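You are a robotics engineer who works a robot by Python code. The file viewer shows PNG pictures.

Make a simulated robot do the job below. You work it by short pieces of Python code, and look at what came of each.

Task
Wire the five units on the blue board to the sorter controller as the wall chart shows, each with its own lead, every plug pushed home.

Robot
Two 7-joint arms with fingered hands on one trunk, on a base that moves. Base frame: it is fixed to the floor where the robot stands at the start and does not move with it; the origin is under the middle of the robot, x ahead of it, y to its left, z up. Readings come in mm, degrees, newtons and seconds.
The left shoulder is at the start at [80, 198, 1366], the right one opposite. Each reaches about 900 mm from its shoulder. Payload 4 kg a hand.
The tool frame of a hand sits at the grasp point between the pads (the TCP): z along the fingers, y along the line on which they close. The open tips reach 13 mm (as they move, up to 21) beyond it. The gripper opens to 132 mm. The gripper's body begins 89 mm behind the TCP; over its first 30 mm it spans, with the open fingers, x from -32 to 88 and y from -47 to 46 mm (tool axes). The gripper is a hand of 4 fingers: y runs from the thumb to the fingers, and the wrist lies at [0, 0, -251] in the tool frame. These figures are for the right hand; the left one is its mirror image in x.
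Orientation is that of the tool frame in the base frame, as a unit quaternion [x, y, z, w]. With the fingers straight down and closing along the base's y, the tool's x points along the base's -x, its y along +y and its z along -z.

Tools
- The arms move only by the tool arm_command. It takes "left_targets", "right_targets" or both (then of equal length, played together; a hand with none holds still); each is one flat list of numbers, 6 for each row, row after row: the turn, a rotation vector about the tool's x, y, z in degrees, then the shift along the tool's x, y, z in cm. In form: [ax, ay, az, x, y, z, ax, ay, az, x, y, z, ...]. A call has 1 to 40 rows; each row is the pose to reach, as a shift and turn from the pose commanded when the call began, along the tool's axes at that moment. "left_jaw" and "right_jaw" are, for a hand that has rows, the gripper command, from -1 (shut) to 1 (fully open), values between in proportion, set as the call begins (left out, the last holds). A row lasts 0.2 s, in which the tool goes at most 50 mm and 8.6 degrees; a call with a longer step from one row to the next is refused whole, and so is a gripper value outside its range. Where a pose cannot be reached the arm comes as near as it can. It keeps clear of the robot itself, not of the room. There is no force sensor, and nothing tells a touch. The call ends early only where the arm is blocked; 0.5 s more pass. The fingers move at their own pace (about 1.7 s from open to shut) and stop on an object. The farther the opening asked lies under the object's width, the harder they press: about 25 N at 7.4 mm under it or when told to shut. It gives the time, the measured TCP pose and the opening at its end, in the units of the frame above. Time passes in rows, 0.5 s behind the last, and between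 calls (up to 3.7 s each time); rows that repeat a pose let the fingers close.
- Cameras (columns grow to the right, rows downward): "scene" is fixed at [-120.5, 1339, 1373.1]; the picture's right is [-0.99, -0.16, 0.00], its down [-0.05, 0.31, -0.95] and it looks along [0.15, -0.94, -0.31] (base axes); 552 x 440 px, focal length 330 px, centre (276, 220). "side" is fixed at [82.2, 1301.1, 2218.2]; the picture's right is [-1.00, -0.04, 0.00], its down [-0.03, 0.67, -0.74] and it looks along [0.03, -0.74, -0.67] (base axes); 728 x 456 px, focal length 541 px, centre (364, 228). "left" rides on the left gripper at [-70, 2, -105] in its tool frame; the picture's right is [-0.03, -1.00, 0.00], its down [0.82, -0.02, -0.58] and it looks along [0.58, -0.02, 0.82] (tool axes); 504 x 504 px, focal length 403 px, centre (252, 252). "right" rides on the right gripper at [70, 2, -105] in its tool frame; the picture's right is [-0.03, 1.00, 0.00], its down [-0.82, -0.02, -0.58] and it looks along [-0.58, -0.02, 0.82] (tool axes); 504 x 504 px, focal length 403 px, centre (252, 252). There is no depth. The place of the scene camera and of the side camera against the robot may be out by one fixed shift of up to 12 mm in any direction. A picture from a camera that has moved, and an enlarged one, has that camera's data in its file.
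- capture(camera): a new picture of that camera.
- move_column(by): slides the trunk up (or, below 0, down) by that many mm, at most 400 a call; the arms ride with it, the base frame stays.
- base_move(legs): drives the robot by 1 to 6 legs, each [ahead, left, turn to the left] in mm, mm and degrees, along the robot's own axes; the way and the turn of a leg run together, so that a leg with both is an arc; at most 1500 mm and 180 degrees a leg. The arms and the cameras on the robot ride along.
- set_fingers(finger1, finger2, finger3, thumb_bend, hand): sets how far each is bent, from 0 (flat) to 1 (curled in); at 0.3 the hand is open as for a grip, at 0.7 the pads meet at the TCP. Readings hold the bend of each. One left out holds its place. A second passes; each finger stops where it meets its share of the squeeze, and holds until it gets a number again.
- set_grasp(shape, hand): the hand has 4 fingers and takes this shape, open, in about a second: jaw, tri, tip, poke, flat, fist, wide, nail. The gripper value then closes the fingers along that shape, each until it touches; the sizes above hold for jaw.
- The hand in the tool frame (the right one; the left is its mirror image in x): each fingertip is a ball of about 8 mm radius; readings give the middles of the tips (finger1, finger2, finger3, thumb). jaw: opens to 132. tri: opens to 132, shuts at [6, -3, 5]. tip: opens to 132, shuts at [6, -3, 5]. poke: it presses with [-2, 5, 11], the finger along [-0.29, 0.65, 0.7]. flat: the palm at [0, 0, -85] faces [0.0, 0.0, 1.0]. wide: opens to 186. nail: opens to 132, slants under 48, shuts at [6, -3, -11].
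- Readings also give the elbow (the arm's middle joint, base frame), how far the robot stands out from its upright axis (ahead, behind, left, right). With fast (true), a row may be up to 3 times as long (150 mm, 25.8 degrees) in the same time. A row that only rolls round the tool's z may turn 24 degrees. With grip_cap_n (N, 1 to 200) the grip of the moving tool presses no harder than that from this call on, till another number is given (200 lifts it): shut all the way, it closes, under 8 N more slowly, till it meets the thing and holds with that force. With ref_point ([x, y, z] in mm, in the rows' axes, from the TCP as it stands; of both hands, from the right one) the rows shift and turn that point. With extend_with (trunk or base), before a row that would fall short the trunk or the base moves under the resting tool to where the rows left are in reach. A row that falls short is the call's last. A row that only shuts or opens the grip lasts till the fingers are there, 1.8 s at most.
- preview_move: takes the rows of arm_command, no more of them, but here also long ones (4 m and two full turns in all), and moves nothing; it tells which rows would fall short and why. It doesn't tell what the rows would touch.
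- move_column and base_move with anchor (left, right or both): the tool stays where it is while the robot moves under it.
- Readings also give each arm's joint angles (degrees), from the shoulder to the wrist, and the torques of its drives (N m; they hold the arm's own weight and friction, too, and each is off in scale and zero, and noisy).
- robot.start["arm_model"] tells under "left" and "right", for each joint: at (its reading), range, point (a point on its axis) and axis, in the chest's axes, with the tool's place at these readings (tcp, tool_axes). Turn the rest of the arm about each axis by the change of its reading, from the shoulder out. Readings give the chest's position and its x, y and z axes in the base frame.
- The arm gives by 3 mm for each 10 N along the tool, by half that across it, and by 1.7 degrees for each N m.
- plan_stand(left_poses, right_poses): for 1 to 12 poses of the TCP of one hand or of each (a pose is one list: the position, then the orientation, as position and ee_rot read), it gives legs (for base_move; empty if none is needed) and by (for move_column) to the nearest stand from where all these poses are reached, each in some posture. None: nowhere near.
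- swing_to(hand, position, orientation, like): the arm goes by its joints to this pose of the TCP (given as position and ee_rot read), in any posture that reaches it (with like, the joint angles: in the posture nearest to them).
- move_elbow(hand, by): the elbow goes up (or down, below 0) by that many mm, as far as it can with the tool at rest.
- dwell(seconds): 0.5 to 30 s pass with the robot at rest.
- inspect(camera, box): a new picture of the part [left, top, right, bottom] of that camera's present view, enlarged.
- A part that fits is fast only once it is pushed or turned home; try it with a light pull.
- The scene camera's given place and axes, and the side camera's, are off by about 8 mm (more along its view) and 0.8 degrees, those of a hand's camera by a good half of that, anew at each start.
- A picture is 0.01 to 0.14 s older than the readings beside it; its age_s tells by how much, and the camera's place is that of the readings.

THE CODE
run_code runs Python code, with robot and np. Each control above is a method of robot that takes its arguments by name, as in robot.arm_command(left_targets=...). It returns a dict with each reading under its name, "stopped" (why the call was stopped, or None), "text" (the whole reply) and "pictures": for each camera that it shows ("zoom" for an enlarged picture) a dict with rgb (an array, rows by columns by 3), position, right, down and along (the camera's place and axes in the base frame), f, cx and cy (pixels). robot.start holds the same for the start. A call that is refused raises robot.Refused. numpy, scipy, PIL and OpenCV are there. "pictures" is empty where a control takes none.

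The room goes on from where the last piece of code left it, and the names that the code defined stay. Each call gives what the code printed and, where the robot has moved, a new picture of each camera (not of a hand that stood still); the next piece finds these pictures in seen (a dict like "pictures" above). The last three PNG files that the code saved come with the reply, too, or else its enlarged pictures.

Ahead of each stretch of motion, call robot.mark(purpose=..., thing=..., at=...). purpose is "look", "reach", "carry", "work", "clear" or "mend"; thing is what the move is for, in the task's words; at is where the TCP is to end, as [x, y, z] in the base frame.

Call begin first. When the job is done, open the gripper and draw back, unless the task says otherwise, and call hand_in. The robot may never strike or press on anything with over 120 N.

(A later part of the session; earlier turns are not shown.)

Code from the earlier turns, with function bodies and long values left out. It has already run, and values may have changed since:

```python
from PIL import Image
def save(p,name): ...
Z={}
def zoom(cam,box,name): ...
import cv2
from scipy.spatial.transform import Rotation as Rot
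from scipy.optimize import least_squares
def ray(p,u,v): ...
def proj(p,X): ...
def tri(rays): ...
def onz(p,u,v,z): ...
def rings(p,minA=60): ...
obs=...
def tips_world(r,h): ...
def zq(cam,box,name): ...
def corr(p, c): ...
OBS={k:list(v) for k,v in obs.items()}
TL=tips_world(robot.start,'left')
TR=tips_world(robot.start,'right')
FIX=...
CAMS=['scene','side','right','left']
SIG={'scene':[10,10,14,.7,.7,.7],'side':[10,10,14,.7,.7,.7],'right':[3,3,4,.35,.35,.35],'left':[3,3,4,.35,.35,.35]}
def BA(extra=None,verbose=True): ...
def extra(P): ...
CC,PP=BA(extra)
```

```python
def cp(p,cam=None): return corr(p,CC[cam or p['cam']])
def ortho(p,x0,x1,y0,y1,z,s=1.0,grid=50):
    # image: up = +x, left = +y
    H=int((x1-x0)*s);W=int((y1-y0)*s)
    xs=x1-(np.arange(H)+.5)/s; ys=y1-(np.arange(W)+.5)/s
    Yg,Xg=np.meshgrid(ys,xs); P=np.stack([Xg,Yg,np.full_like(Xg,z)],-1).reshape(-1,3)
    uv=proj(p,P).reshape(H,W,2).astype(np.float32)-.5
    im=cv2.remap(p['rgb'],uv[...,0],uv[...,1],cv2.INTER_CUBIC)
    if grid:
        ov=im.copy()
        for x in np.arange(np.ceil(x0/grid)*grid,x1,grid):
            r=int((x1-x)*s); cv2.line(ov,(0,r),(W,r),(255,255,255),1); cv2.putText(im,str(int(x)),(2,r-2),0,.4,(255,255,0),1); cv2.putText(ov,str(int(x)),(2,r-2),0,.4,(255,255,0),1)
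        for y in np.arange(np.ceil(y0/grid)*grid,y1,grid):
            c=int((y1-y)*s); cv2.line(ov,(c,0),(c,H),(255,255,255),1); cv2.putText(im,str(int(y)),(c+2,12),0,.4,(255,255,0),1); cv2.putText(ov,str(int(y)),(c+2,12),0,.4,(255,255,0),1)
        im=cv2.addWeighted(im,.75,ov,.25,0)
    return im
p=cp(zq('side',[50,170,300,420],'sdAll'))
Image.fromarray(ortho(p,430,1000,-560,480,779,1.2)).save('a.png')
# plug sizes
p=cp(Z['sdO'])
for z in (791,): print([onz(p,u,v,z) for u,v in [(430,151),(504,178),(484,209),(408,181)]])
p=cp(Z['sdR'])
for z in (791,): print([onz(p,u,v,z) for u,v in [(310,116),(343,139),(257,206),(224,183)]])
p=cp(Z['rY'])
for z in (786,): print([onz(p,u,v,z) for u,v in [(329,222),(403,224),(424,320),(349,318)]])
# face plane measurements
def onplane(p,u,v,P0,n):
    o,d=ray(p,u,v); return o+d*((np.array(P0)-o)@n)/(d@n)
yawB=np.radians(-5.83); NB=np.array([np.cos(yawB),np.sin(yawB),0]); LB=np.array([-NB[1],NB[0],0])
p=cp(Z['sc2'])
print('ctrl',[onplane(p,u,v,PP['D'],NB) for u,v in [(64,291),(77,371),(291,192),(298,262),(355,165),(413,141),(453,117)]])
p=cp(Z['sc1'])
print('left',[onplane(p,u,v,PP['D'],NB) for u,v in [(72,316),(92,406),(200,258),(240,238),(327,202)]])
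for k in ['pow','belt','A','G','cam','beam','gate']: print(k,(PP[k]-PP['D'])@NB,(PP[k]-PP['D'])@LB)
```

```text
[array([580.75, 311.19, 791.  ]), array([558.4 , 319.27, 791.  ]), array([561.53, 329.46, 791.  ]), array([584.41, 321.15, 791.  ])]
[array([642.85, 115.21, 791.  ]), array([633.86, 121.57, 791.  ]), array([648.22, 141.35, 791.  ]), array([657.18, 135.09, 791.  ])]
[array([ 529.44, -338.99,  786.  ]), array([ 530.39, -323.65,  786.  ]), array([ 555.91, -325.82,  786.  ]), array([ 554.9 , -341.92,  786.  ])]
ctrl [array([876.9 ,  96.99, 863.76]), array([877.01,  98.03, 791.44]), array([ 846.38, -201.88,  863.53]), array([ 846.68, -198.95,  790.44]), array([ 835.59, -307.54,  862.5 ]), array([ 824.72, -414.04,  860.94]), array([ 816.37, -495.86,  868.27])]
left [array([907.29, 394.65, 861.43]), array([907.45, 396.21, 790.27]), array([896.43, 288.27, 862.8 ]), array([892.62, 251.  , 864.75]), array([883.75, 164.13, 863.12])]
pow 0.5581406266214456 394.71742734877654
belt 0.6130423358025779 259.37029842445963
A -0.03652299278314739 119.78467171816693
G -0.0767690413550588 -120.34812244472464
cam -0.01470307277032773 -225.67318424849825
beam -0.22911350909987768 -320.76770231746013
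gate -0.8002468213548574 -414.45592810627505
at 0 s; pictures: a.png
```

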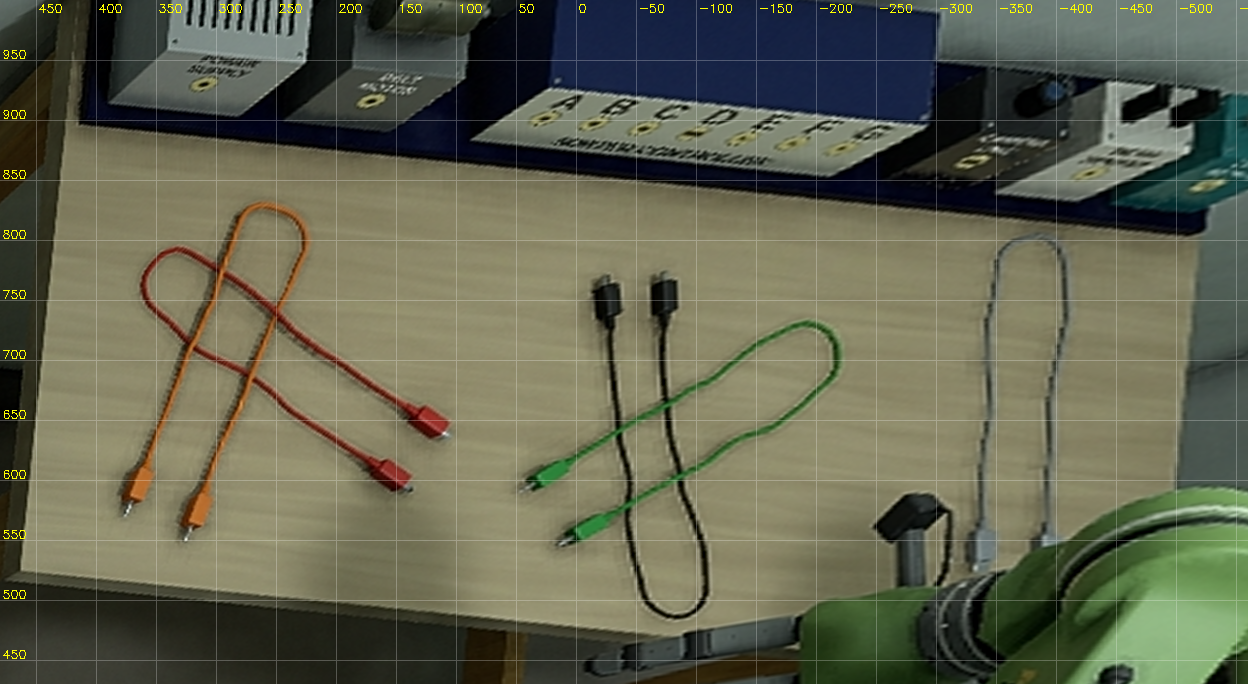

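```python
AM=robot.start['arm_model']
def fk_chest(h,q,full=False):
    m=AM[h]; dq=np.radians(np.array(q)-m['at'])
    R=np.eye(3);t=np.zeros(3); pts=[];axs=[]
    for i in range(7):
        a=np.array(m['axis'][i]);a=a/np.linalg.norm(a);p=np.array(m['point'][i])
        pts.append(R@p+t);axs.append(R@a)
        Ri=Rot.from_rotvec(a*dq[i]).as_matrix()
        t=R@(p-Ri@p)+t; R=R@Ri
    T=R@np.array(m['tcp'])+t; RT=R@np.array(m['tool_axes']).T
    return (T,RT,np.array(pts),np.array(axs)) if full else (T,RT)
def chest_of(r): return np.array(r['chest position']),np.array(r['chest axes']).T
def chest_at(x,y,hd,z): return np.array([x,y,z],float),Rot.from_euler('z',hd,degrees=True).as_matrix()
def ik(h,chest,P,R,q0,iters=80,margin=3,wnull=0.0):
    cp_,cR=chest; Pt=cR.T@(np.array(P)-cp_); Rt=cR.T@R
    rng=np.array(AM[h]['range']); lo=rng[:,0]+margin; hi=rng[:,1]-margin
    q=np.clip(np.array(q0,float),lo,hi)
    for it in range(iters):
        T,RT,pts,axs=fk_chest(h,q,True)
        e=np.r_[(Pt-T)/200,Rot.from_matrix(Rt@RT.T).as_rotvec()]
        if np.linalg.norm(e)<1e-3: break
        J=np.vstack([np.cross(axs,T-pts).T/200,axs.T])
        free=np.ones(7,bool)
        for _ in range(4):
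            Jf=J*free; d=np.degrees(Jf.T@np.linalg.solve(Jf@Jf.T+2e-3*np.eye(6),e))
            bad=free&(((q<=lo+1e-6)&(d<0))|((q>=hi-1e-6)&(d>0)))
            if not bad.any(): break
            free&=~bad
        d*=min(1,25/max(abs(d).max(),1e-9)); q=np.clip(q+d,lo,hi)
    return q,np.linalg.norm(e[:3])*200,np.degrees(np.linalg.norm(e[3:]))
def Rtool(h,yaw,tilt,flip=False):
    # plug points along yaw; camera on the cable side; fingers lean toward the plug's tip by tilt
    f=np.array([np.cos(np.radians(yaw)),np.sin(np.radians(yaw)),0]); t=np.radians(tilt)
    z=np.sin(t)*f+np.cos(t)*np.array([0,0,-1.]); fx=np.cos(t)*f+np.sin(t)*np.array([0,0,1.])
    x=-fx if (h=='right')!=flip else fx
    return np.array([x,np.cross(z,x),z]).T
for h in ['left','right']:
    T,RT=fk_chest(h,robot.start[h+'_joint angles']); c,cR=chest_of(robot.start); print(cR@T+c,robot.start[h+'_position'])
    for q in ([0,0,0,0,0,0,0],):
        T,RT,pts,axs=fk_chest(h,q,True); print(T,RT,pts,axs,sep='\n')
for k in ['g1','g2','k1','k2','o1','o2','r1','r2','y1','y2']:
    d=PP[k+'t']-PP[k+'b']; print(k,np.degrees(np.arctan2(d[1],d[0])).round(1),np.linalg.norm(d[:2]).round(1))
```

```text
[ 366.56  125.69 1025.95] [367.3, 127.0, 1025.1]
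[  79.91  197.7  -892.08]
[[ 0.  1.  0.]
 [ 1. -0.  0.]
 [ 0.  0. -1.]]
[[  78.7   197.6   100.2 ]
 [  78.8   197.6     0.2 ]
 [  78.98  197.56 -167.77]
 [ 115.22  197.57 -335.69]
 [  79.34  197.54 -433.34]
 [  79.63  197.57 -640.77]
 [  79.74  197.63 -710.78]]
[[-0.    0.    1.  ]
 [-0.   -1.    0.  ]
 [-0.   -1.    0.  ]
 [-0.   -1.    0.  ]
 [-0.   -0.    1.  ]
 [-0.   -0.87  0.5 ]
 [-0.   -0.    1.  ]]
[ 358.71 -148.29 1025.75] [358.8, -147.7, 1024.1]
[  79.52 -197.51 -891.99]
[[-0.  1.  0.]
 [ 1.  0. -0.]
 [-0.  0. -1.]]
[[  78.7  -197.5   100.3 ]
 [  78.8  -197.5     0.2 ]
 [  78.95 -197.51 -167.7 ]
 [ 115.1  -197.46 -335.57]
 [  79.11 -197.48 -433.21]
 [  79.33 -197.5  -640.68]
 [  79.38 -197.55 -710.58]]
[[ 0.    0.   -1.  ]
 [ 0.   -1.    0.  ]
 [ 0.   -1.    0.  ]
 [ 0.   -1.    0.  ]
 [ 0.   -0.   -1.  ]
 [ 0.   -0.87 -0.5 ]
 [ 0.   -0.   -1.  ]]
g1 118.5 49.0
g2 120.1 49.2
k1 2.0 45.1
k2 8.2 44.9
o1 160.8 49.7
o2 158.4 50.8
r1 -126.3 44.7
r2 -126.2 44.8
y1 174.6 46.1
y2 176.1 45.6
at 0 s; pictures: none, as the robot has not moved
```

```python
a=zq('scene',[186,185,216,210],'t1'); save(a,'a.png')
a=zq('left',[400,130,504,340],'t2'); save(a,'b.png')
a=zq('scene',[195,205,220,225],'scY2'); save(a,'c.png')
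```

```text
at 0 s; pictures: a.png, b.png, c.png
```

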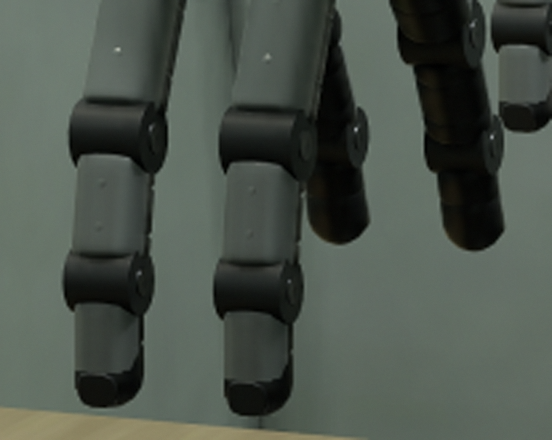

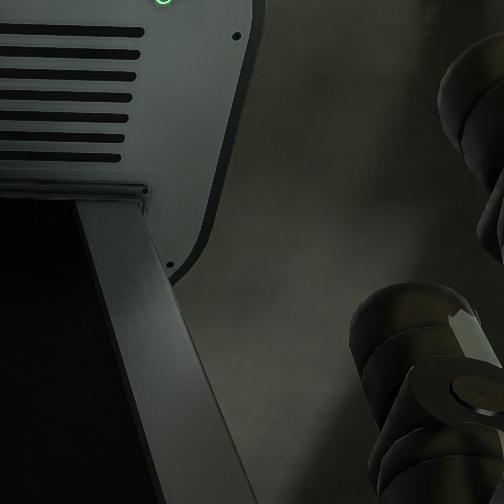

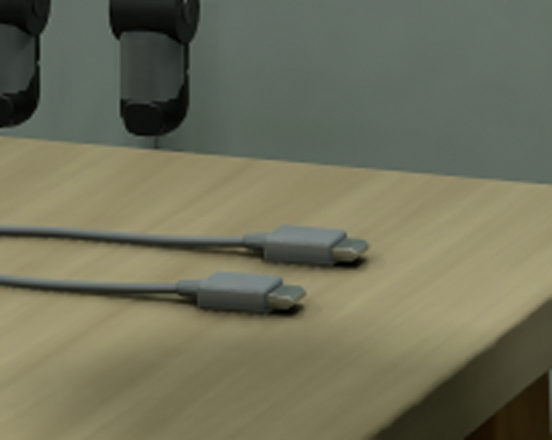

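```python
ZT=777.5
def plug_est(k):
    d=PP[k+'t']-PP[k+'b']; d[2]=0; L=np.linalg.norm(d); d/=L
    c=PP[k+'b']+d*23; c[2]=ZT+7
    return c,np.degrees(np.arctan2(d[1],d[0]))
def pinch_local(h): return np.array([-18. if h=='right' else 18.,0,7.5])
def tcp_for(h,P,R): return np.array(P)-R@pinch_local(h)
rng_=np.random.default_rng(0)
def reach(h,chest,P,R,n=6):
    best=None
    seeds=[np.array(robot.start[h+'_joint angles'])]
    for j7 in (-120,0,120):
        for s in (1,-1):
            seeds.append(np.array([0,10,40,50,s*110,s*110,j7]))
    rng=np.array(AM[h]['range'])
    for q0 in seeds:
        q,ep,er=ik(h,chest,P,R,q0,iters=40,margin=5)
        if ep<1 and er<.5: return q
    return None
import time
t0=time.time()
for (bx,by,cz) in [(200,-20,1300),(230,-20,1300),(230,-20,1366),(200,-20,1230)]:
    ch=chest_at(bx,by,-5.83,cz); print(bx,by,cz)
    for h in ['left','right']:
        ok=[]
        for k in ['g1','g2','k1','k2','o1','o2','r1','r2','y1','y2']:
            c,yaw=plug_est(k); R=Rtool(h,yaw,10)
            if reach(h,ch,tcp_for(h,c,R),R) is not None: ok.append(k)
        for k in ['pow','belt','A','C','D','E','G','cam','beam','gate']:
            R=Rtool(h,-5.83,10)
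            if reach(h,ch,tcp_for(h,PP[k]-13*NB,R),R) is not None: ok.append(k)
        print(' ',h,ok)
print(time.time()-t0)
```

```text
200 -20 1300
  left ['g1', 'g2', 'k1', 'k2', 'o1', 'o2', 'r1', 'r2', 'y1', 'pow', 'belt', 'A', 'C', 'D', 'E', 'G']
  right ['g1', 'g2', 'k1', 'k2', 'r1', 'r2', 'y1', 'y2', 'C', 'D', 'E', 'G', 'cam', 'beam', 'gate']
230 -20 1300
  left ['g1', 'g2', 'k1', 'k2', 'o1', 'o2', 'r1', 'r2', 'y1', 'pow', 'belt', 'A', 'C', 'D', 'E', 'G']
  right ['g1', 'g2', 'k1', 'k2', 'r1', 'r2', 'y1', 'y2', 'A', 'C', 'D', 'E', 'G', 'cam', 'beam', 'gate']
230 -20 1366
  left ['g1', 'g2', 'k1', 'k2', 'o1', 'o2', 'r1', 'r2', 'pow', 'belt', 'A', 'C', 'D', 'E', 'G']
  right ['g1', 'g2', 'k1', 'k2', 'r2', 'y1', 'y2', 'C', 'D', 'E', 'G', 'cam', 'beam', 'gate']
200 -20 1230
  left ['g1', 'g2', 'k1', 'k2', 'o1', 'o2', 'r1', 'r2', 'y1', 'pow', 'belt', 'A', 'C', 'D', 'E', 'G']
  right ['g1', 'g2', 'k1', 'k2', 'r1', 'r2', 'y1', 'y2', 'A', 'C', 'D', 'E', 'G', 'cam', 'beam', 'gate']
13.879425048828125
at 0 s; pictures: none, as the robot has not moved
```

```python
robot.mark(purpose='reach',thing='leads on the table',at=[565,-202,955])
r=robot.base_move(legs=[[220,-9,-5.8]]); print(r['text'])
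r=robot.move_column(by=-70); print(r['text'])
ST=r
```

```text
clock: 2.4
left_position: [596.1, 66.8, 1024.1]
left_ee_rot: [0.051, 0.999, -0.001, 0.0]
left_gripper_width: 132.0
left_shape: jaw
left_bend: [0.3, 0.3, 0.3, 0.3]
left_fingertips: [[-17.8, 74.2, 5.2], [18.5, 74.3, 4.8], [18.2, -73.4, 5.1], [-18.0, -74.2, 4.8]]
left_joint angles: [-13.8, -52.0, 95.1, 75.2, 105.9, 163.9, -150.3]
left_joint torques: [1.59, 3.5, 11.73, 5.8, 0.04, 0.12, 0.08]
left_elbow: [322.4, 165.4, 1163.0]
right_position: [560.0, -205.5, 1024.4]
right_ee_rot: [0.052, 0.999, 0.001, 0.0]
right_gripper_width: 131.8
right_shape: jaw
right_bend: [0.3, 0.3, 0.3, 0.3]
right_fingertips: [[18.7, 73.8, 4.7], [-17.9, 74.6, 5.6], [-17.7, -73.7, 4.7], [18.1, -74.4, 4.5]]
right_joint angles: [-10.2, -55.5, 95.2, 78.5, 105.8, 163.9, 26.0]
right_joint torques: [0.49, 3.06, 12.29, 4.86, -0.06, 0.01, 0.04]
right_elbow: [270.5, -223.6, 1164.5]
trunk travel left (down, up): [-775.0, 65.0]
robot x, y, heading: [212.4, -21.4, -6.0]
stands out: [464.0, 275.0, 294.0, 284.0]
chest position: [219.6, -19.7, 1365.0]
chest axes: [[0.9946, -0.104, -0.0026], [0.104, 0.9946, 0.0001], [0.0026, -0.0004, 1.0]]
clock: 3.7
left_position: [593.9, 68.1, 955.5]
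left_ee_rot: [0.051, 0.999, -0.001, 0.0]
left_gripper_width: 132.0
left_shape: jaw
left_bend: [0.3, 0.3, 0.3, 0.3]
left_fingertips: [[-17.8, 74.2, 5.2], [18.5, 74.3, 4.8], [18.2, -73.4, 5.1], [-18.0, -74.2, 4.8]]
left_joint angles: [-13.7, -51.2, 93.4, 76.3, 104.8, 165.1, -151.5]
left_joint torques: [1.68, 4.71, 11.1, 6.11, 0.07, -0.06, 0.08]
left_elbow: [324.0, 165.7, 1091.8]
right_position: [558.4, -204.8, 955.8]
right_ee_rot: [0.052, 0.999, 0.001, 0.001]
right_gripper_width: 131.8
right_shape: jaw
right_bend: [0.3, 0.3, 0.3, 0.3]
right_fingertips: [[18.7, 73.8, 4.7], [-17.9, 74.6, 5.6], [-17.7, -73.7, 4.7], [18.1, -74.4, 4.5]]
right_joint angles: [-10.2, -54.5, 93.5, 79.4, 104.9, 164.9, 25.1]
right_joint torques: [0.36, 4.17, 12.05, 5.05, 0.01, -0.16, 0.1]
right_elbow: [271.0, -225.3, 1097.0]
trunk travel left (down, up): [-705.0, 135.0]
robot x, y, heading: [212.2, -21.4, -6.0]
stands out: [462.0, 275.0, 294.0, 283.0]
chest position: [215.7, -21.2, 1299.0]
chest axes: [[0.9946, -0.1038, -0.0009], [0.1038, 0.9946, 0.0], [0.0009, -0.0001, 1.0]]
at 4 s; pictures: scene, right, left, side
```

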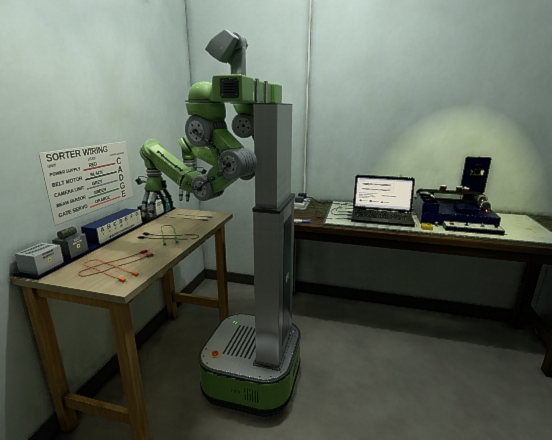

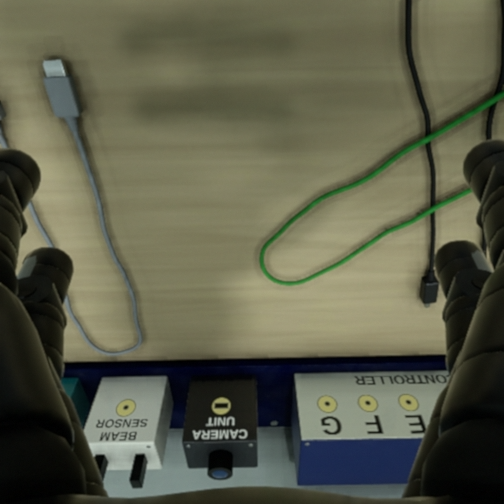

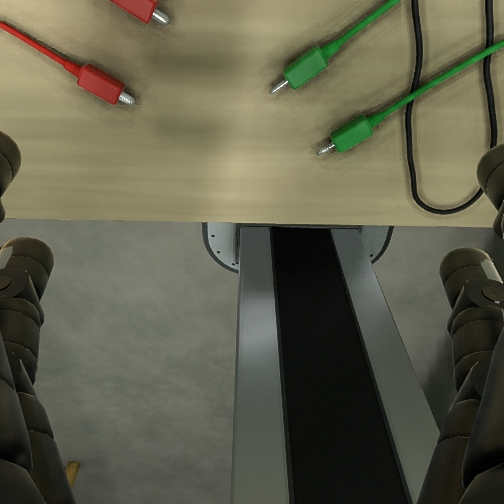

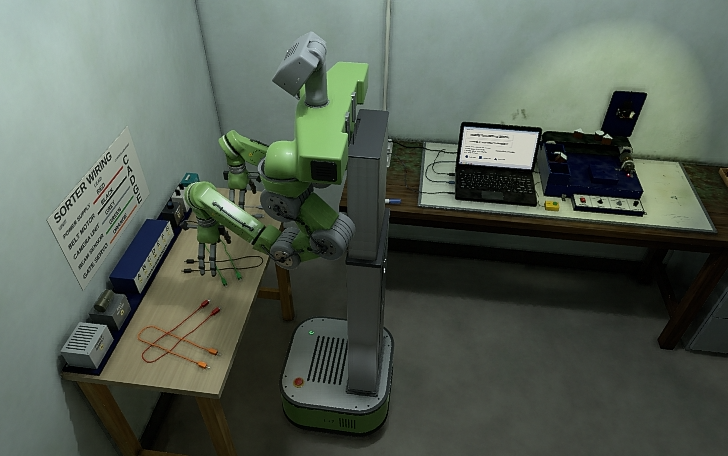

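```python
STN=[1]
for n,p in Z.items(): p.setdefault('stn',0)
def zq(cam,box,name):
    box=[int(round(b)) for b in box]
    r=robot.inspect(camera=cam,box=box); p=r['pictures']['zoom']; p['cam']=cam; p['stn']=STN[0]; Z[name]=p; return p
FULL={}
def full(cam):
    r=robot.capture(camera=cam); p=r['pictures'][cam]; p['cam']=cam; p['stn']=STN[0]; FULL[cam]=p; return p
def zat(cam,X,name,half=42,fp=None):
    p=fp or FULL[cam]; u,v=proj(cp(p),X); H,W=p['rgb'].shape[:2]
    hu=half*W/H; u=np.clip(u,hu,W-hu); v=np.clip(v,half,H-half)
    return zq(cam,[u-hu,v-half,u+hu,v+half],name)
def ringfit(p,uv,rad):
    im=p['rgb'].astype(float); yel=(im[...,0]+im[...,1])/2-im[...,2]
    H,W=yel.shape; yy,xx=np.mgrid[:H,:W]; near=(xx-uv[0])**2+(yy-uv[1])**2<(rad*1.6)**2
    if near.sum()<50: return None
    yb=cv2.GaussianBlur(yel,(0,0),1.0)
    hi=np.percentile(yb[near],92); lo=np.percentile(yb[near],15)
    m=((yb>(hi+lo)/2)&near).astype(np.uint8)
    m=cv2.morphologyEx(m,cv2.MORPH_OPEN,np.ones((3,3),np.uint8))
    n,lab,st,_=cv2.connectedComponentsWithStats(m)
    if n<2: return None
    big=st[1:,4].max(); keep=np.isin(lab,1+np.where(st[1:,4]>0.25*big)[0])
    pts=np.argwhere(keep)[:,::-1].astype(np.int32); hull=cv2.convexHull(pts)
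    mm=np.zeros_like(m); cv2.fillConvexPoly(mm,hull,1)
    c=max(cv2.findContours(mm,cv2.RETR_EXTERNAL,cv2.CHAIN_APPROX_NONE)[0],key=len)
    e=cv2.fitEllipse(c)
    return e[0][0]+.5,e[0][1]+.5,e[1][0],e[1][1],cv2.contourArea(c)/(np.pi*e[1][0]*e[1][1]/4)
def see_port(cam,k,add=True,half=42):
    nm=f'{cam}{STN[0]}_{k}'; p=zat(cam,PP[k],nm,half); q=cp(p); uv=proj(q,PP[k]); rad=10*p['f']/((PP[k]-q['position'])@q['along'])
    e=ringfit(p,uv,rad)
    if e is None: print(k,'none'); return
    print(k,'pred',uv,'found',np.array(e),'mm/px',round(10/rad,3))
    if add and e[4]>0.97: OBS[k].append((nm,e[0],e[1]))
    return p
full('right');full('left')
for k in ['E','F','G','cam','beam']: see_port('right',k)
a=zq('left',[255,10,395,170],'L1g'); save(a,'a.png')
a=zq('left',[40,0,190,130],'L1r'); save(a,'b.png')
a=zq('right',[10,40,120,150],'R1y'); save(a,'c.png')
```

```text
E pred [251.68 252.8 ] found [267.3  255.85  85.99 120.41   1.  ] mm/px 0.165
F pred [252.86 251.89] found [269.55 254.35  89.47 115.43   1.  ] mm/px 0.165
G pred [249.85 250.63] found [265.89 252.95  92.72 111.86   1.  ] mm/px 0.166
cam pred [250.63 251.55] found [265.93 252.71  95.28 109.21   1.  ] mm/px 0.166
beam pred [250.26 253.13] found [263.49 251.47  87.49 117.86   1.  ] mm/px 0.167
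at 4 s; pictures: a.png, b.png, c.png
```

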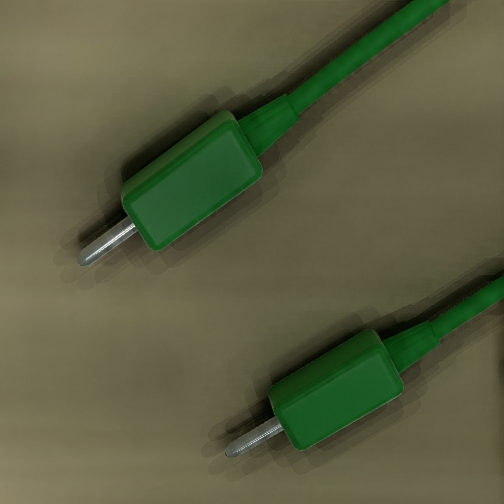

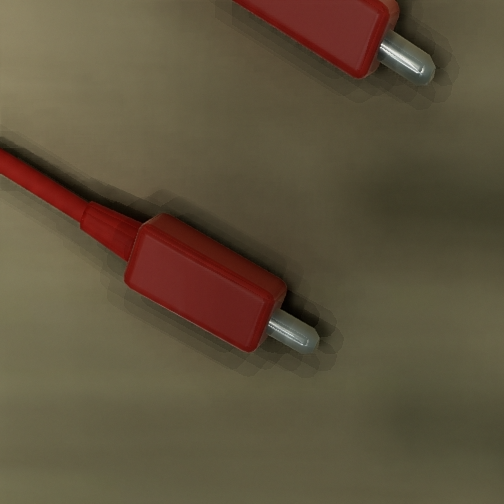

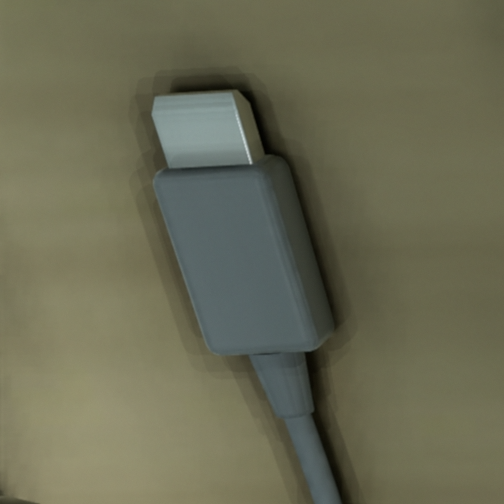

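```python
OBS['g2t'].append(('L1g',80.5,262.5)); OBS['g1t'].append(('L1g',227,454))
OBS['g2b']=[('L1g',293,106),('rG',319,238)]; OBS['g1b']=[('L1g',435,331),('rG',256,151)]
OBS['r2t'].append(('L1r',318,343)); OBS['r1t'].append(('L1r',434,75)); OBS['r2b'].append(('L1r',86,215))
OBS['y1b'].append(('R1y',295,412))
OBS['y1t']=[('rY',365,178),('R1y',198,94),('scY',388,258)]
HANDOBS=[]  # (tool point, picture, u, v, sigma)
def tool_pose(p):
    h=p['cam']; M=np.array([p['right'],p['down'],p['along']]).T
    return M
def BA(extra=None,verbose=True):
    names=list(OBS)
    stns=sorted({(Z[n]['cam'],Z[n]['stn']) for k in names for n,_,_ in OBS[k] if Z[n]['cam'] in('left','right')})
    X0=np.array([PP[k] if k in PP else tri([ray(Z[n],u,v) for n,u,v in OBS[k]])[0] for k in names])
    ns=len(stns)*6
    def unpack(x): return {c:x[6*i:6*i+6] for i,c in enumerate(CAMS)},dict(zip(stns,x[24:24+ns].reshape(-1,6))),dict(zip(names,x[24+ns:].reshape(-1,3)))
    def res(x,tag=False):
        C,S,P=unpack(x); out=[]; tags=[]; Q={}
        def q(n):
            p=Z[n]; key=(p['cam'],p['stn'] if p['cam'] in('left','right') else 0)
            if key not in Q: Q[key]=corr(p,C[p['cam']]+S.get(key,0))
            d=dict(Q[key]); d['f'],d['cx'],d['cy']=p['f'],p['cx'],p['cy']; return d
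        for k in names:
            for n,u,v in OBS[k]:
                p=q(n); d=np.linalg.norm(P[k]-p['position'])
                sg=(0.15 if (k in PORTS and n[:4] in('righ','left')) else 0.5 if Z[n]['cam'] in('left','right') else 0.7)
                e=(proj(p,P[k])-[u,v])*d/p['f']/sg; out+=list(e); tags+=[(k,n)]*2
        for X,n,u,v in FIX:
            p=q(n); d=np.linalg.norm(X-p['position']); out+=list((proj(p,X)-[u,v])*d/p['f']/2.0); tags+=[('fix',n)]*2
        for X,n,u,v,sg in HANDOBS:
            p=corr(Z[n],C[Z[n]['cam']]); d=np.linalg.norm(X-p['position']); out+=list((proj(p,X)-[u,v])*d/p['f']/sg); tags+=[('hand',n)]*2
        for c in CAMS: out+=list(C[c]/SIG[c]); tags+=[('prior',c)]*6
        for s in stns: out+=list(S[s]/[.5,.5,.5,.1,.1,.1]); tags+=[('stn',s)]*6
        if extra is not None:
            e=list(extra(P)); out+=e; tags+=[('extra','')]*len(e)
        return (np.array(out),tags) if tag else np.array(out)
    s=least_squares(res,np.r_[np.concatenate([CC[c] for c in CAMS]),np.zeros(ns),X0.ravel()],loss='soft_l1',f_scale=2,max_nfev=25)
    C,S,P=unpack(s.x); r,t=res(s.x,True)
    if verbose:
        sd=np.sqrt(np.diag(np.linalg.pinv(s.jac.T@s.jac)))
        for i,c in enumerate(CAMS): print(c,C[c],'+-',sd[6*i:6*i+6])
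        print('rms',np.sqrt(np.mean(r**2)).round(2),[(t[i],float(round(r[i],1))) for i in np.argsort(-abs(r))[:8]])
        print('sd D',sd[24+ns+3*names.index('D'):][:3])
    return C,P
PORTS=['A','B','C','D','E','F','G','pow','belt','cam','beam','gate']
def extra(P):
    zs=np.array([P[k][2] for k in PORTS]); e=list((zs-zs.mean())/0.3)
    d=P['A']-P['G']; d=d/np.linalg.norm(d); n=np.array([d[1],-d[0],0])
    xs=np.array([P[k]@n for k in PORTS]); e+=list((xs-xs.mean())/0.3)
    e+=[(np.linalg.norm(P['A']-P['G'])-240)/0.3]
    zs=np.array([P[k][2] for k in ['g1t','g2t','o1t','o2t','k1t','k2t','r1t','r2t','g1b','g2b','o1b','o2b','k1b','k2b','r1b','r2b']]); e+=list((zs-zs.mean())/0.7)
    return e
a=zq('right',[0,135,120,335],'Rf_l'); b=zq('right',[384,135,504,335],'Rf_r')
for nm in ['Rf_l','Rf_r']:
    im=Z[nm]['rgb'].copy(); q=cp(Z[nm])
    for X in tips_world(ST,'right'):
        uv=proj(q,X); rad=8*q['f']/((X-q['position'])@q['along'])
        sph=X+8*np.array([v/np.linalg.norm(v) for v in rng_.normal(size=(2000,3))]); hull=cv2.convexHull(proj(q,sph).astype(np.int32))
        cv2.polylines(im,[hull],True,(255,0,0),1)
    Image.fromarray(im).save(nm+'.png')
t0=time.time(); CC,PP=BA(extra); print(time.time()-t0)
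for k,v in PP.items(): print(k,v)
```

```text
scene [ 1.62 -5.12 15.64 -0.45 -0.1  -0.38] +- [3.8  2.05 3.74 0.07 0.15 0.16]
side [ 0.45  2.55  5.42  0.05  0.6  -0.1 ] +- [5.09 4.36 4.84 0.13 0.16 0.18]
right [-0.92  1.08 -6.44 -0.41  0.11 -0.06] +- [1.9  1.29 1.65 0.19 0.17 0.14]
left [ 0.73  1.81  6.93 -0.22  0.1  -0.08] +- [2.06 1.96 1.87 0.33 0.29 0.26]
rms 0.45 [(('g2t', 'scG'), -1.9), (('g1t', 'scG'), -1.8), (('prior', 'left'), 1.7), (('prior', 'right'), -1.6), (('y1b', 'sdY'), 1.6), (('k1t', 'rG'), 1.2), (('k2t', 'rG'), 1.2), (('g1t', 'sdG'), 1.2)]
sd D [1.68 2.19 1.75]
10.859370946884155
A [872.68  72.   829.47]
B [868.78  32.26 829.35]
C [864.81  -7.62 829.43]
E [856.83 -87.09 829.36]
F [ 852.75 -126.93  829.43]
G [ 848.83 -166.81  829.37]
D [860.81 -47.24 829.35]
cam [ 838.38 -271.51  829.3 ]
beam [ 828.89 -366.43  829.33]
gate [ 819.51 -460.48  829.39]
belt [886.59 211.23 829.34]
pow [899.95 345.74 829.25]
g1t [544.34  23.13 785.13]
g2t [588.2   54.05 785.28]
g1b [568.62 -19.34 786.02]
g2b [613.62  12.37 785.79]
k1t [770.77 -64.57 785.71]
k2t [767.35 -15.55 785.81]
k1b [726.08 -66.45 786.23]
k2b [723.34 -22.22 786.13]
o1t [546.83 330.75 786.04]
o2t [568.02 380.41 786.09]
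o1b [594.16 313.83 786.11]
o2b [615.33 361.73 785.99]
r1t [632.6  111.63 785.67]
r2t [589.14 142.87 785.49]
r1b [659.21 147.57 785.9 ]
r2b [615.24 179.41 786.3 ]
y1b [ 565.85 -331.16  785.33]
y2b [ 562.19 -384.52  785.28]
y1t [ 520.64 -327.39  785.31]
y2t [ 516.88 -380.96  785.85]
at 4 s; pictures: Rf_l.png, Rf_r.png
```

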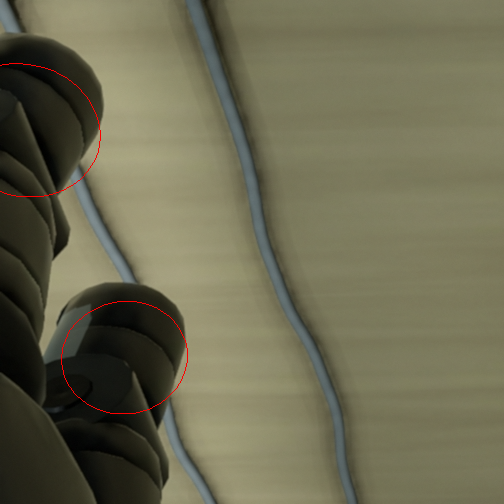

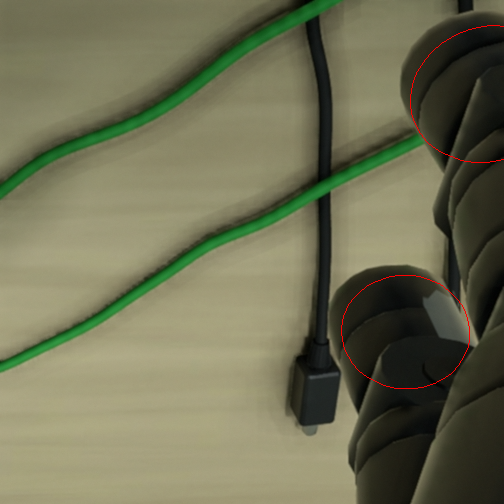

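```python
NOM={'right':np.array([[18,74,5],[-18,74,5],[-18,-74,5],[18,-74,5.]])}; NOM['left']=NOM['right']*[-1,1,1]
def pose_of(r,h): return np.array(r[h+'_position'],float),Rot.from_quat(r[h+'_ee_rot']).as_matrix()
CAMT={'right':(np.array([70,2,-105.]),np.array([[-0.03,1,0],[-.82,-.02,-.58],[-.58,-.02,.82]]).T)}
for h in ['left','right']:
    P,R=pose_of(ST,h); p=FULL[h]; M=np.array([p['right'],p['down'],p['along']]).T
    print(h,R.T@(p['position']-P),np.round(R.T@M,4).T.tolist())
    P,R=pose_of(robot.start,h); p=robot.start['pictures'][h]; M=np.array([p['right'],p['down'],p['along']]).T
    print(h,R.T@(p['position']-P),np.round(R.T@M,4).T.tolist())
ims=[]
for h in ['right','left']:
    P,R=pose_of(ST,h); row=[]
    for i,X in enumerate(NOM[h]@R.T+P):
        p=zat(h,X,f'tip_{h}{i}',42); im=p['rgb'].copy(); q=cp(p)
        im=(255*(im/255.)**.6).astype(np.uint8)
        sph=X+8*np.array([v/np.linalg.norm(v) for v in rng_.normal(size=(3000,3))]); hull=cv2.convexHull(proj(q,sph).astype(np.int32))
        cv2.polylines(im,[hull],True,(255,0,0),1); row.append(im)
    Image.fromarray(np.vstack([np.hstack(row[:2]),np.hstack(row[2:])])).save(h+'.png')
```

```text
left [ -67.8     0.4  -105.79] [[-0.0238, -0.9997, 0.001], [0.8176, -0.0201, -0.5754], [0.5753, -0.0129, 0.8179]]
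left [ -69.23    1.49 -106.93] [[-0.0273, -0.9997, 0.0004], [0.816, -0.0226, -0.5776], [0.5775, -0.0155, 0.8163]]
right [  69.83    2.56 -103.73] [[-0.0254, 0.9996, -0.0005], [-0.8162, -0.021, -0.5774], [-0.5773, -0.0144, 0.8164]]
right [  68.08    3.05 -104.67] [[-0.0276, 0.9996, 0.0012], [-0.8166, -0.0219, -0.5767], [-0.5764, -0.0169, 0.8169]]
at 4 s; pictures: right.png, left.png
```

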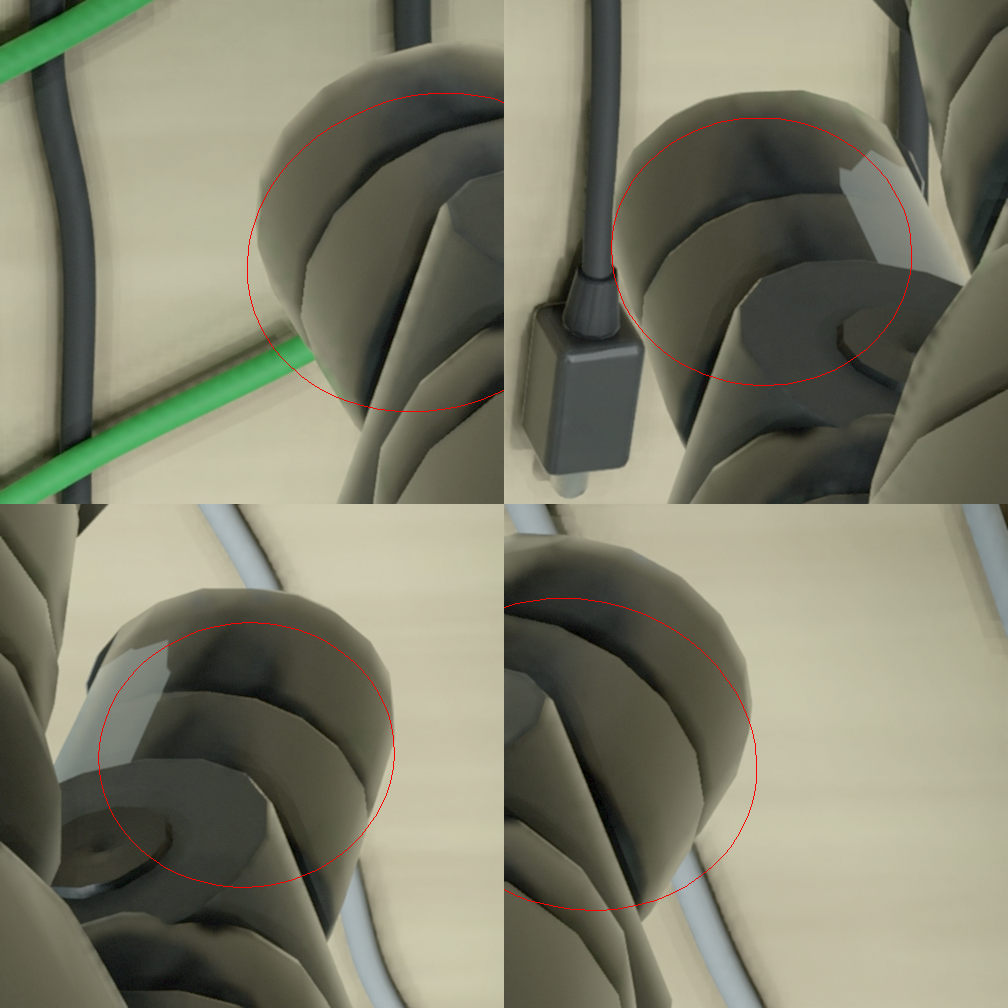

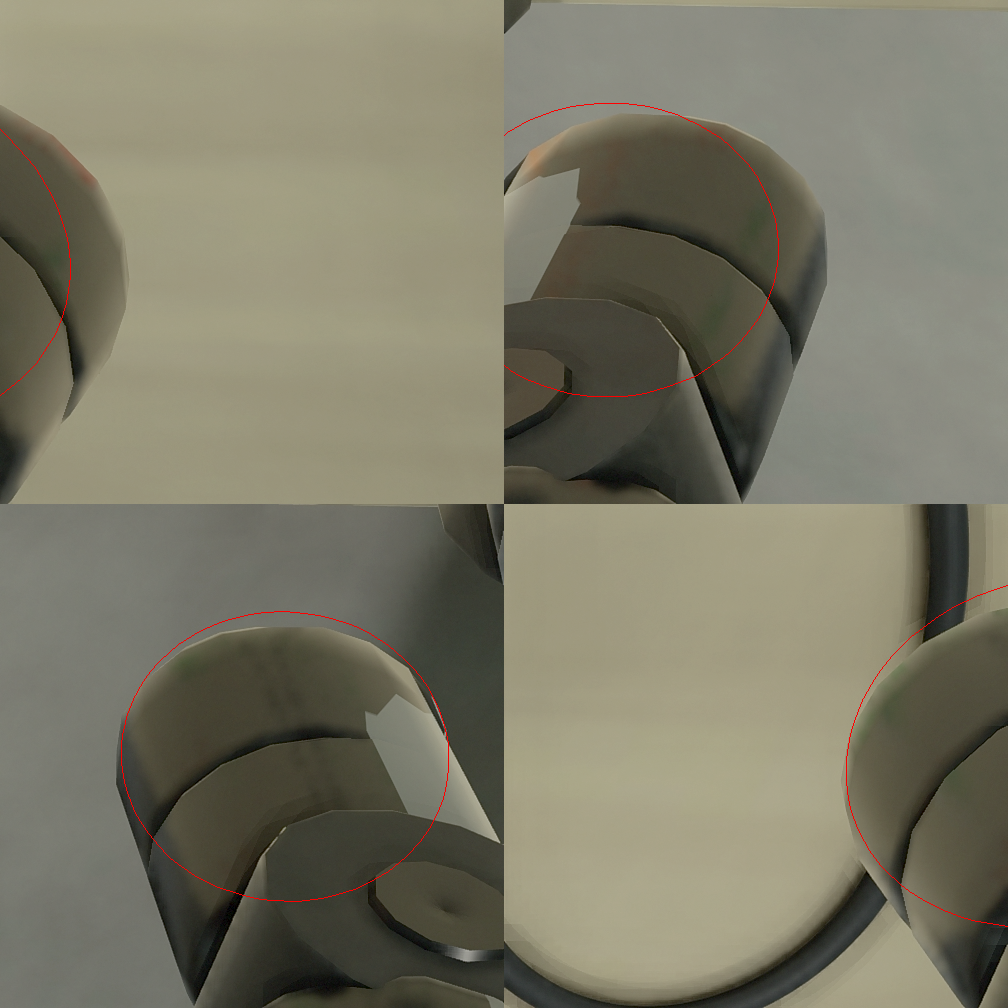

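```python
def orth(M):
    U,_,Vt=np.linalg.svd(M); return U@Vt
MOUNT={'right':(np.array([70,2,-105.]),orth(np.array([[-0.0265,0.9996,0],[-0.8164,-0.0215,-0.577],[-0.5769,-0.0153,0.8167]]).T)),
       'left':(np.array([-70,2,-105.]),orth(np.array([[-0.0265,-0.9996,0],[0.8164,-0.0215,-0.577],[0.5769,-0.0153,0.8167]]).T))}
def tp(p,c=None):
    h=p['cam']; q=dict(p); q['position']=MOUNT[h][0].copy(); q['right'],q['down'],q['along']=MOUNT[h][1].T
    return corr(q,CC[h] if c is None else c)
def tcp_from_cam(p):
    h=p['cam']; M=orth(np.array([p['right'],p['down'],p['along']]).T); R=M@MOUNT[h][1].T
    return np.array(p['position'])-R@MOUNT[h][0],R
SIL=[]
for h in ['right','left']:
    row=[]
    for i,X in enumerate(NOM[h]):
        p=Z[f'tip_{h}{i}']; q=tp(p); c=proj(q,X); ax=proj(q,X+[0,0,5])-c; ax/=np.linalg.norm(ax)
        rad=8.5*q['f']/((X-q['position'])@q['along'])
        g=cv2.GaussianBlur(p['rgb'].astype(np.float32).mean(2),(0,0),1.0); im=p['rgb'].copy()
        for a in np.radians(np.arange(-70,71,7)):
            d=np.array([ax[0]*np.cos(a)-ax[1]*np.sin(a),ax[0]*np.sin(a)+ax[1]*np.cos(a)])
            rs=np.arange(rad*.7,rad*1.6,.5); pts=c+rs[:,None]*d
            ok=(pts.min(1)>2)&(pts.max(1)<501)
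            if ok.sum()<100: continue
            pts=pts[ok]; v=cv2.remap(g,(pts[:,0]-.5).astype(np.float32)[None],(pts[:,1]-.5).astype(np.float32)[None],cv2.INTER_LINEAR)[0]
            gr=np.gradient(v); j=gr.argmax()
            if gr[j]<1.2: continue
            SIL.append((h,i,*pts[j])); cv2.circle(im,tuple(pts[j].astype(int).tolist()),2,(255,0,0),-1)
        row.append(im)
    Image.fromarray(np.vstack([np.hstack(row[:2]),np.hstack(row[2:])])).resize((700,700)).save(h+'.png')
def silres(C,R0,dz):
    out=[]; Q={}
    for h,i,u,v in SIL:
        if (h,i) not in Q: Q[h,i]=tp(Z[f'tip_{h}{i}'],C[h])
        o,d=ray(Q[h,i],u,v); out.append(np.linalg.norm(np.cross(NOM[h][i]+[0,0,dz]-o,d))-R0)
    return np.array(out)
def f(x): return np.r_[silres({'right':x[:6],'left':x[6:12]},x[12],x[13])/0.2,(x[:6]-CC['right'])/[3,3,3,.2,.2,.2],(x[6:12]-CC['left'])/[3,3,3,.3,.3,.3],x[13]/0.5]
s=least_squares(f,np.r_[CC['right'],CC['left'],8.3,0],loss='soft_l1'); print(s.x); print(np.sqrt(np.diag(np.linalg.inv(s.jac.T@s.jac)))); print(np.round(f(s.x)[:len(SIL)]*.2,1))
```

```text
[-0.42  4.22 -4.37  0.23  0.18 -0.32  0.72  3.94  5.05  0.12  0.08 -0.09  8.14  0.06]
[0.48 0.6  0.44 0.21 0.16 0.05 0.55 0.55 0.44 0.21 0.19 0.04 0.07 0.5 ]
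[-0.4 -0.4 -0.2 -0.3 -0.2 -0.2 -0.3 -0.  -0.1  0.   0.2  0.1  0.2  0.1  0.1  0.1 -0.   0.   0.1  0.1  0.1  4.7  3.7  2.9  2.7  2.6  2.8  3.2  0.2  0.1 -0.
 -0.  -0.1 -0.2 -0.3 -0.4 -0.4 -0.3 -0.1 -0.1 -0.   0.  -0.  -0.2 -0.2 -0.4 -0.4 -0.4 -0.4 -0.2 -0.1 -0.  -0.   0.1  0.2  0.3  0.3  0.2  0.2  0.3  0.4  0.4
  0.5  0.5  0.4 -0.4  0.2  0.3  0.1  0.2  0.1  0.1  0.1  0.   0.1 -0.  -0.1 -0.2 -0.3 -0.3 -0.3 -0.2 -0.3 -0.2  0.2  0.2  0.2  0.2  0.2  0.  -0.1 -0.3 -0.3
 -0.3 -0.3 -0.3 -0.5  0.  -2.5  0.1  0.  -0.   0.  -0.1 -0.2 -0.2 -0.2 -0.1 -0.1  0.   0.1  0.2  0.2  0.2  0.1  0.1  0.2  0.2  0.4  0.3  0.1  0.1  0.2  0.1
  0.2  0.2  0.1  0.1  0.  -0.  -0.1 -0.2 -0.2 -0.2 -0.1 -0.1 -0.1 -0.   0.1 -0.2 -0.4 -0.6  0.  -0.4 -0.3 -0.3 -0.3  0.   0.   0.1  0.1  0.   0.8  0.   0.1
  0.2]
at 4 s; pictures: right.png, left.png
```

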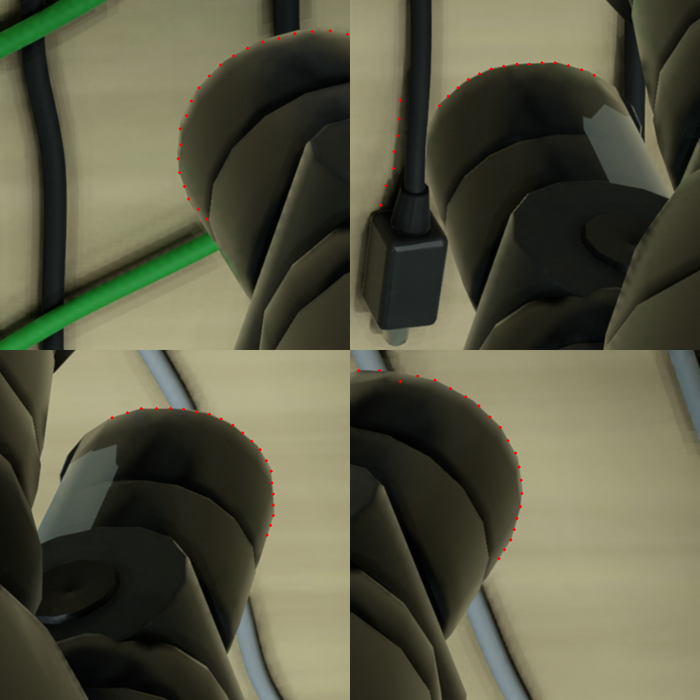

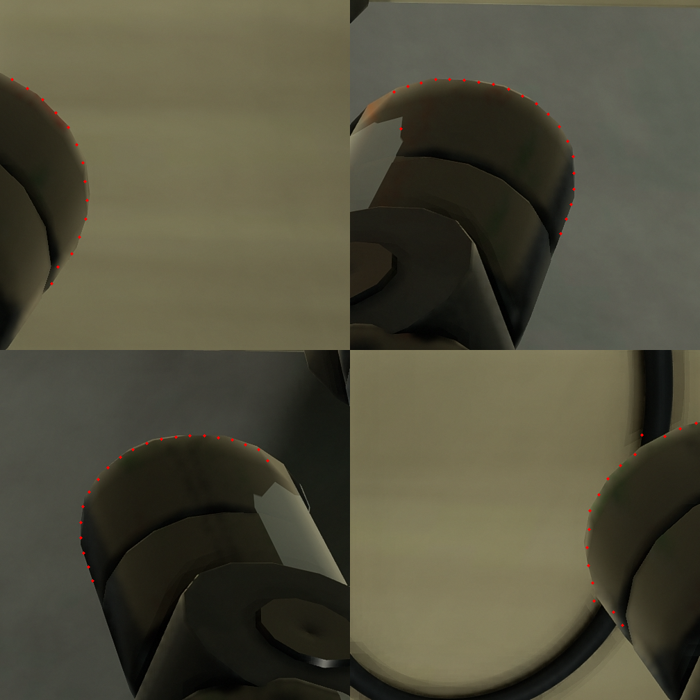

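```python
rs=silres({'right':s.x[:6],'left':s.x[6:12]},s.x[12],s.x[13]); SIL=[a for a,e in zip(SIL,rs) if abs(e)<0.7]
robot.mark(purpose='reach',thing='green lead plug',at=[592,47,795])
r=robot.set_grasp(shape='wide',hand='right'); print(r['right_bend'],r['right_fingertips'],r['right_gripper_width'])
r=robot.set_fingers(finger2=0.62,finger3=0.62,hand='right'); print(r['text']); ST=r
```

```text
[0.03, 0.03, 0.03, 0.0] [[18.3, 101.7, -12.0], [-18.3, 100.8, -12.2], [-18.3, -100.7, -12.0], [17.7, -99.3, -13.0]] 182.8
clock: 6.7
left_position: [593.8, 68.1, 955.2]
left_ee_rot: [0.051, 0.999, -0.001, 0.0]
left_gripper_width: 132.0
left_shape: jaw
left_bend: [0.3, 0.3, 0.3, 0.3]
left_fingertips: [[-17.8, 74.2, 5.2], [18.5, 74.3, 4.8], [18.2, -73.4, 5.1], [-18.0, -74.2, 4.8]]
left_joint angles: [-13.7, -51.1, 93.3, 76.3, 104.8, 165.0, -151.5]
left_joint torques: [1.66, 4.39, 11.37, 5.86, -0.02, 0.01, 0.08]
left_elbow: [325.5, 164.3, 1093.3]
right_position: [558.4, -204.9, 955.5]
right_ee_rot: [0.052, 0.999, 0.001, 0.001]
right_gripper_width: 185.9
right_shape: fingers
right_bend: [0.03, 0.6, 0.6, 0.0]
right_fingertips: [[18.3, 101.7, -12.0], [-17.7, 24.1, 7.1], [-18.1, -23.3, 5.9], [17.7, -99.3, -13.0]]
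right_joint angles: [-10.2, -54.4, 93.4, 79.5, 105.0, 164.8, 25.1]
right_joint torques: [0.67, 3.48, 11.86, 4.51, -0.07, 0.0, 0.07]
right_elbow: [270.8, -227.6, 1092.5]
trunk travel left (down, up): [-705.0, 135.0]
robot x, y, heading: [212.2, -21.4, -6.0]
stands out: [462.0, 275.0, 294.0, 283.0]
chest position: [215.6, -21.2, 1299.1]
chest axes: [[0.9946, -0.1038, -0.0009], [0.1038, 0.9946, 0.0], [0.0009, -0.0001, 1.0]]
at 7 s; pictures: scene, right, side
```

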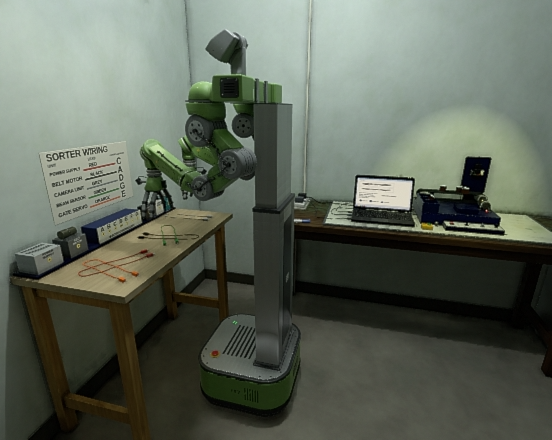

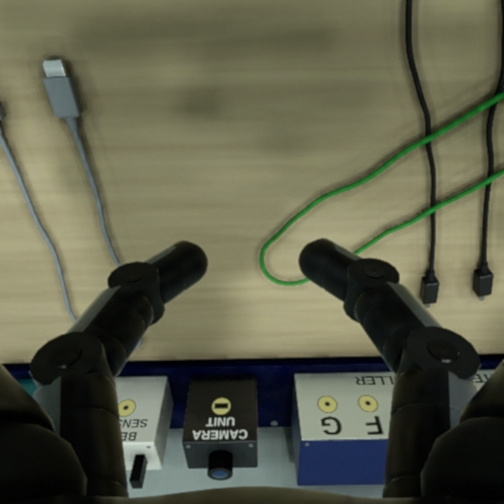

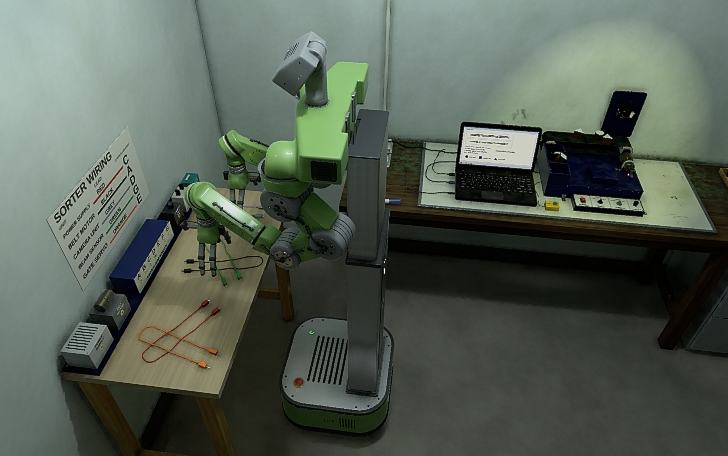

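```python
STN[0]+=1
p=full('right'); print(p['position'],FULL['right']['age_s'])
a=zq('right',[20,225,230,435],'fa'); save(a,'a.png')
a=zq('right',[280,225,490,435],'fb'); save(a,'b.png')
r=robot.inspect(camera='right',box=[200,200,300,300]); print({k:r[k] for k in r if k.startswith('right')})
```

```text
[ 489.  -195.3 1059.1] 0.02
{}
at 7 s; pictures: a.png, b.png
```

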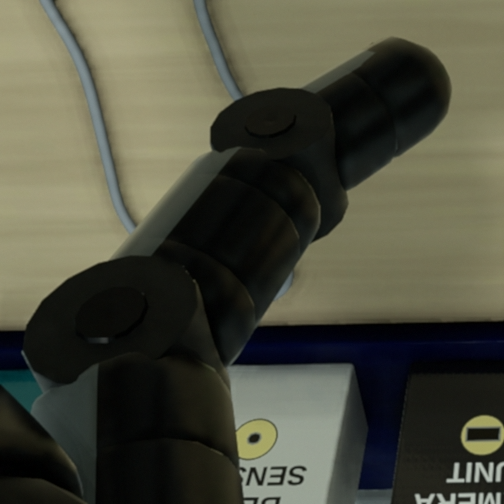

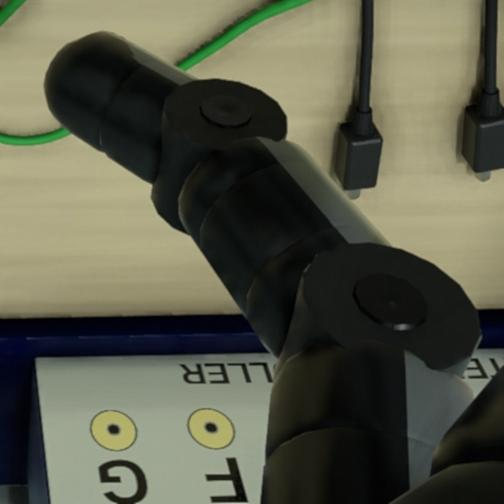

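```python
CH={'right':s.x[:6].copy(),'left':s.x[6:12].copy()}
ex=np.array([1.,0,0])
for nm,pts in [('fa',[(271,124,-7.5),(112,313,-6.5),(210,135,-8.5)]),('fb',[(226,110,-7.5),(391,300,-6.5),(287,125,-8.5)])]:
    q=tp(Z[nm],CH['right'])
    for u,v,x in pts: print(nm,onplane(q,u,v,[x,0,0],ex))
for nm,X in [('fa',[-18,-23.5,6.5]),('fb',[-18,23.5,6.5])]:
    q=tp(Z[nm],CH['right']); im=Z[nm]['rgb'].copy()
    sph=np.array(X)+8*np.array([v/np.linalg.norm(v) for v in rng_.normal(size=(3000,3))]); hull=cv2.convexHull(proj(q,sph).astype(np.int32))
    cv2.polylines(im,[hull],True,(255,0,0),1); Image.fromarray(im).save(nm+'.png')
```

```text
fa [ -7.5  -36.66 -13.84]
fa [ -6.5  -44.88 -45.45]
fa [ -8.5  -44.5  -14.65]
fb [ -7.5   37.51 -12.79]
fb [ -6.5   45.76 -45.3 ]
fb [ -8.5   44.89 -14.79]
at 7 s; pictures: fa.png, fb.png
```

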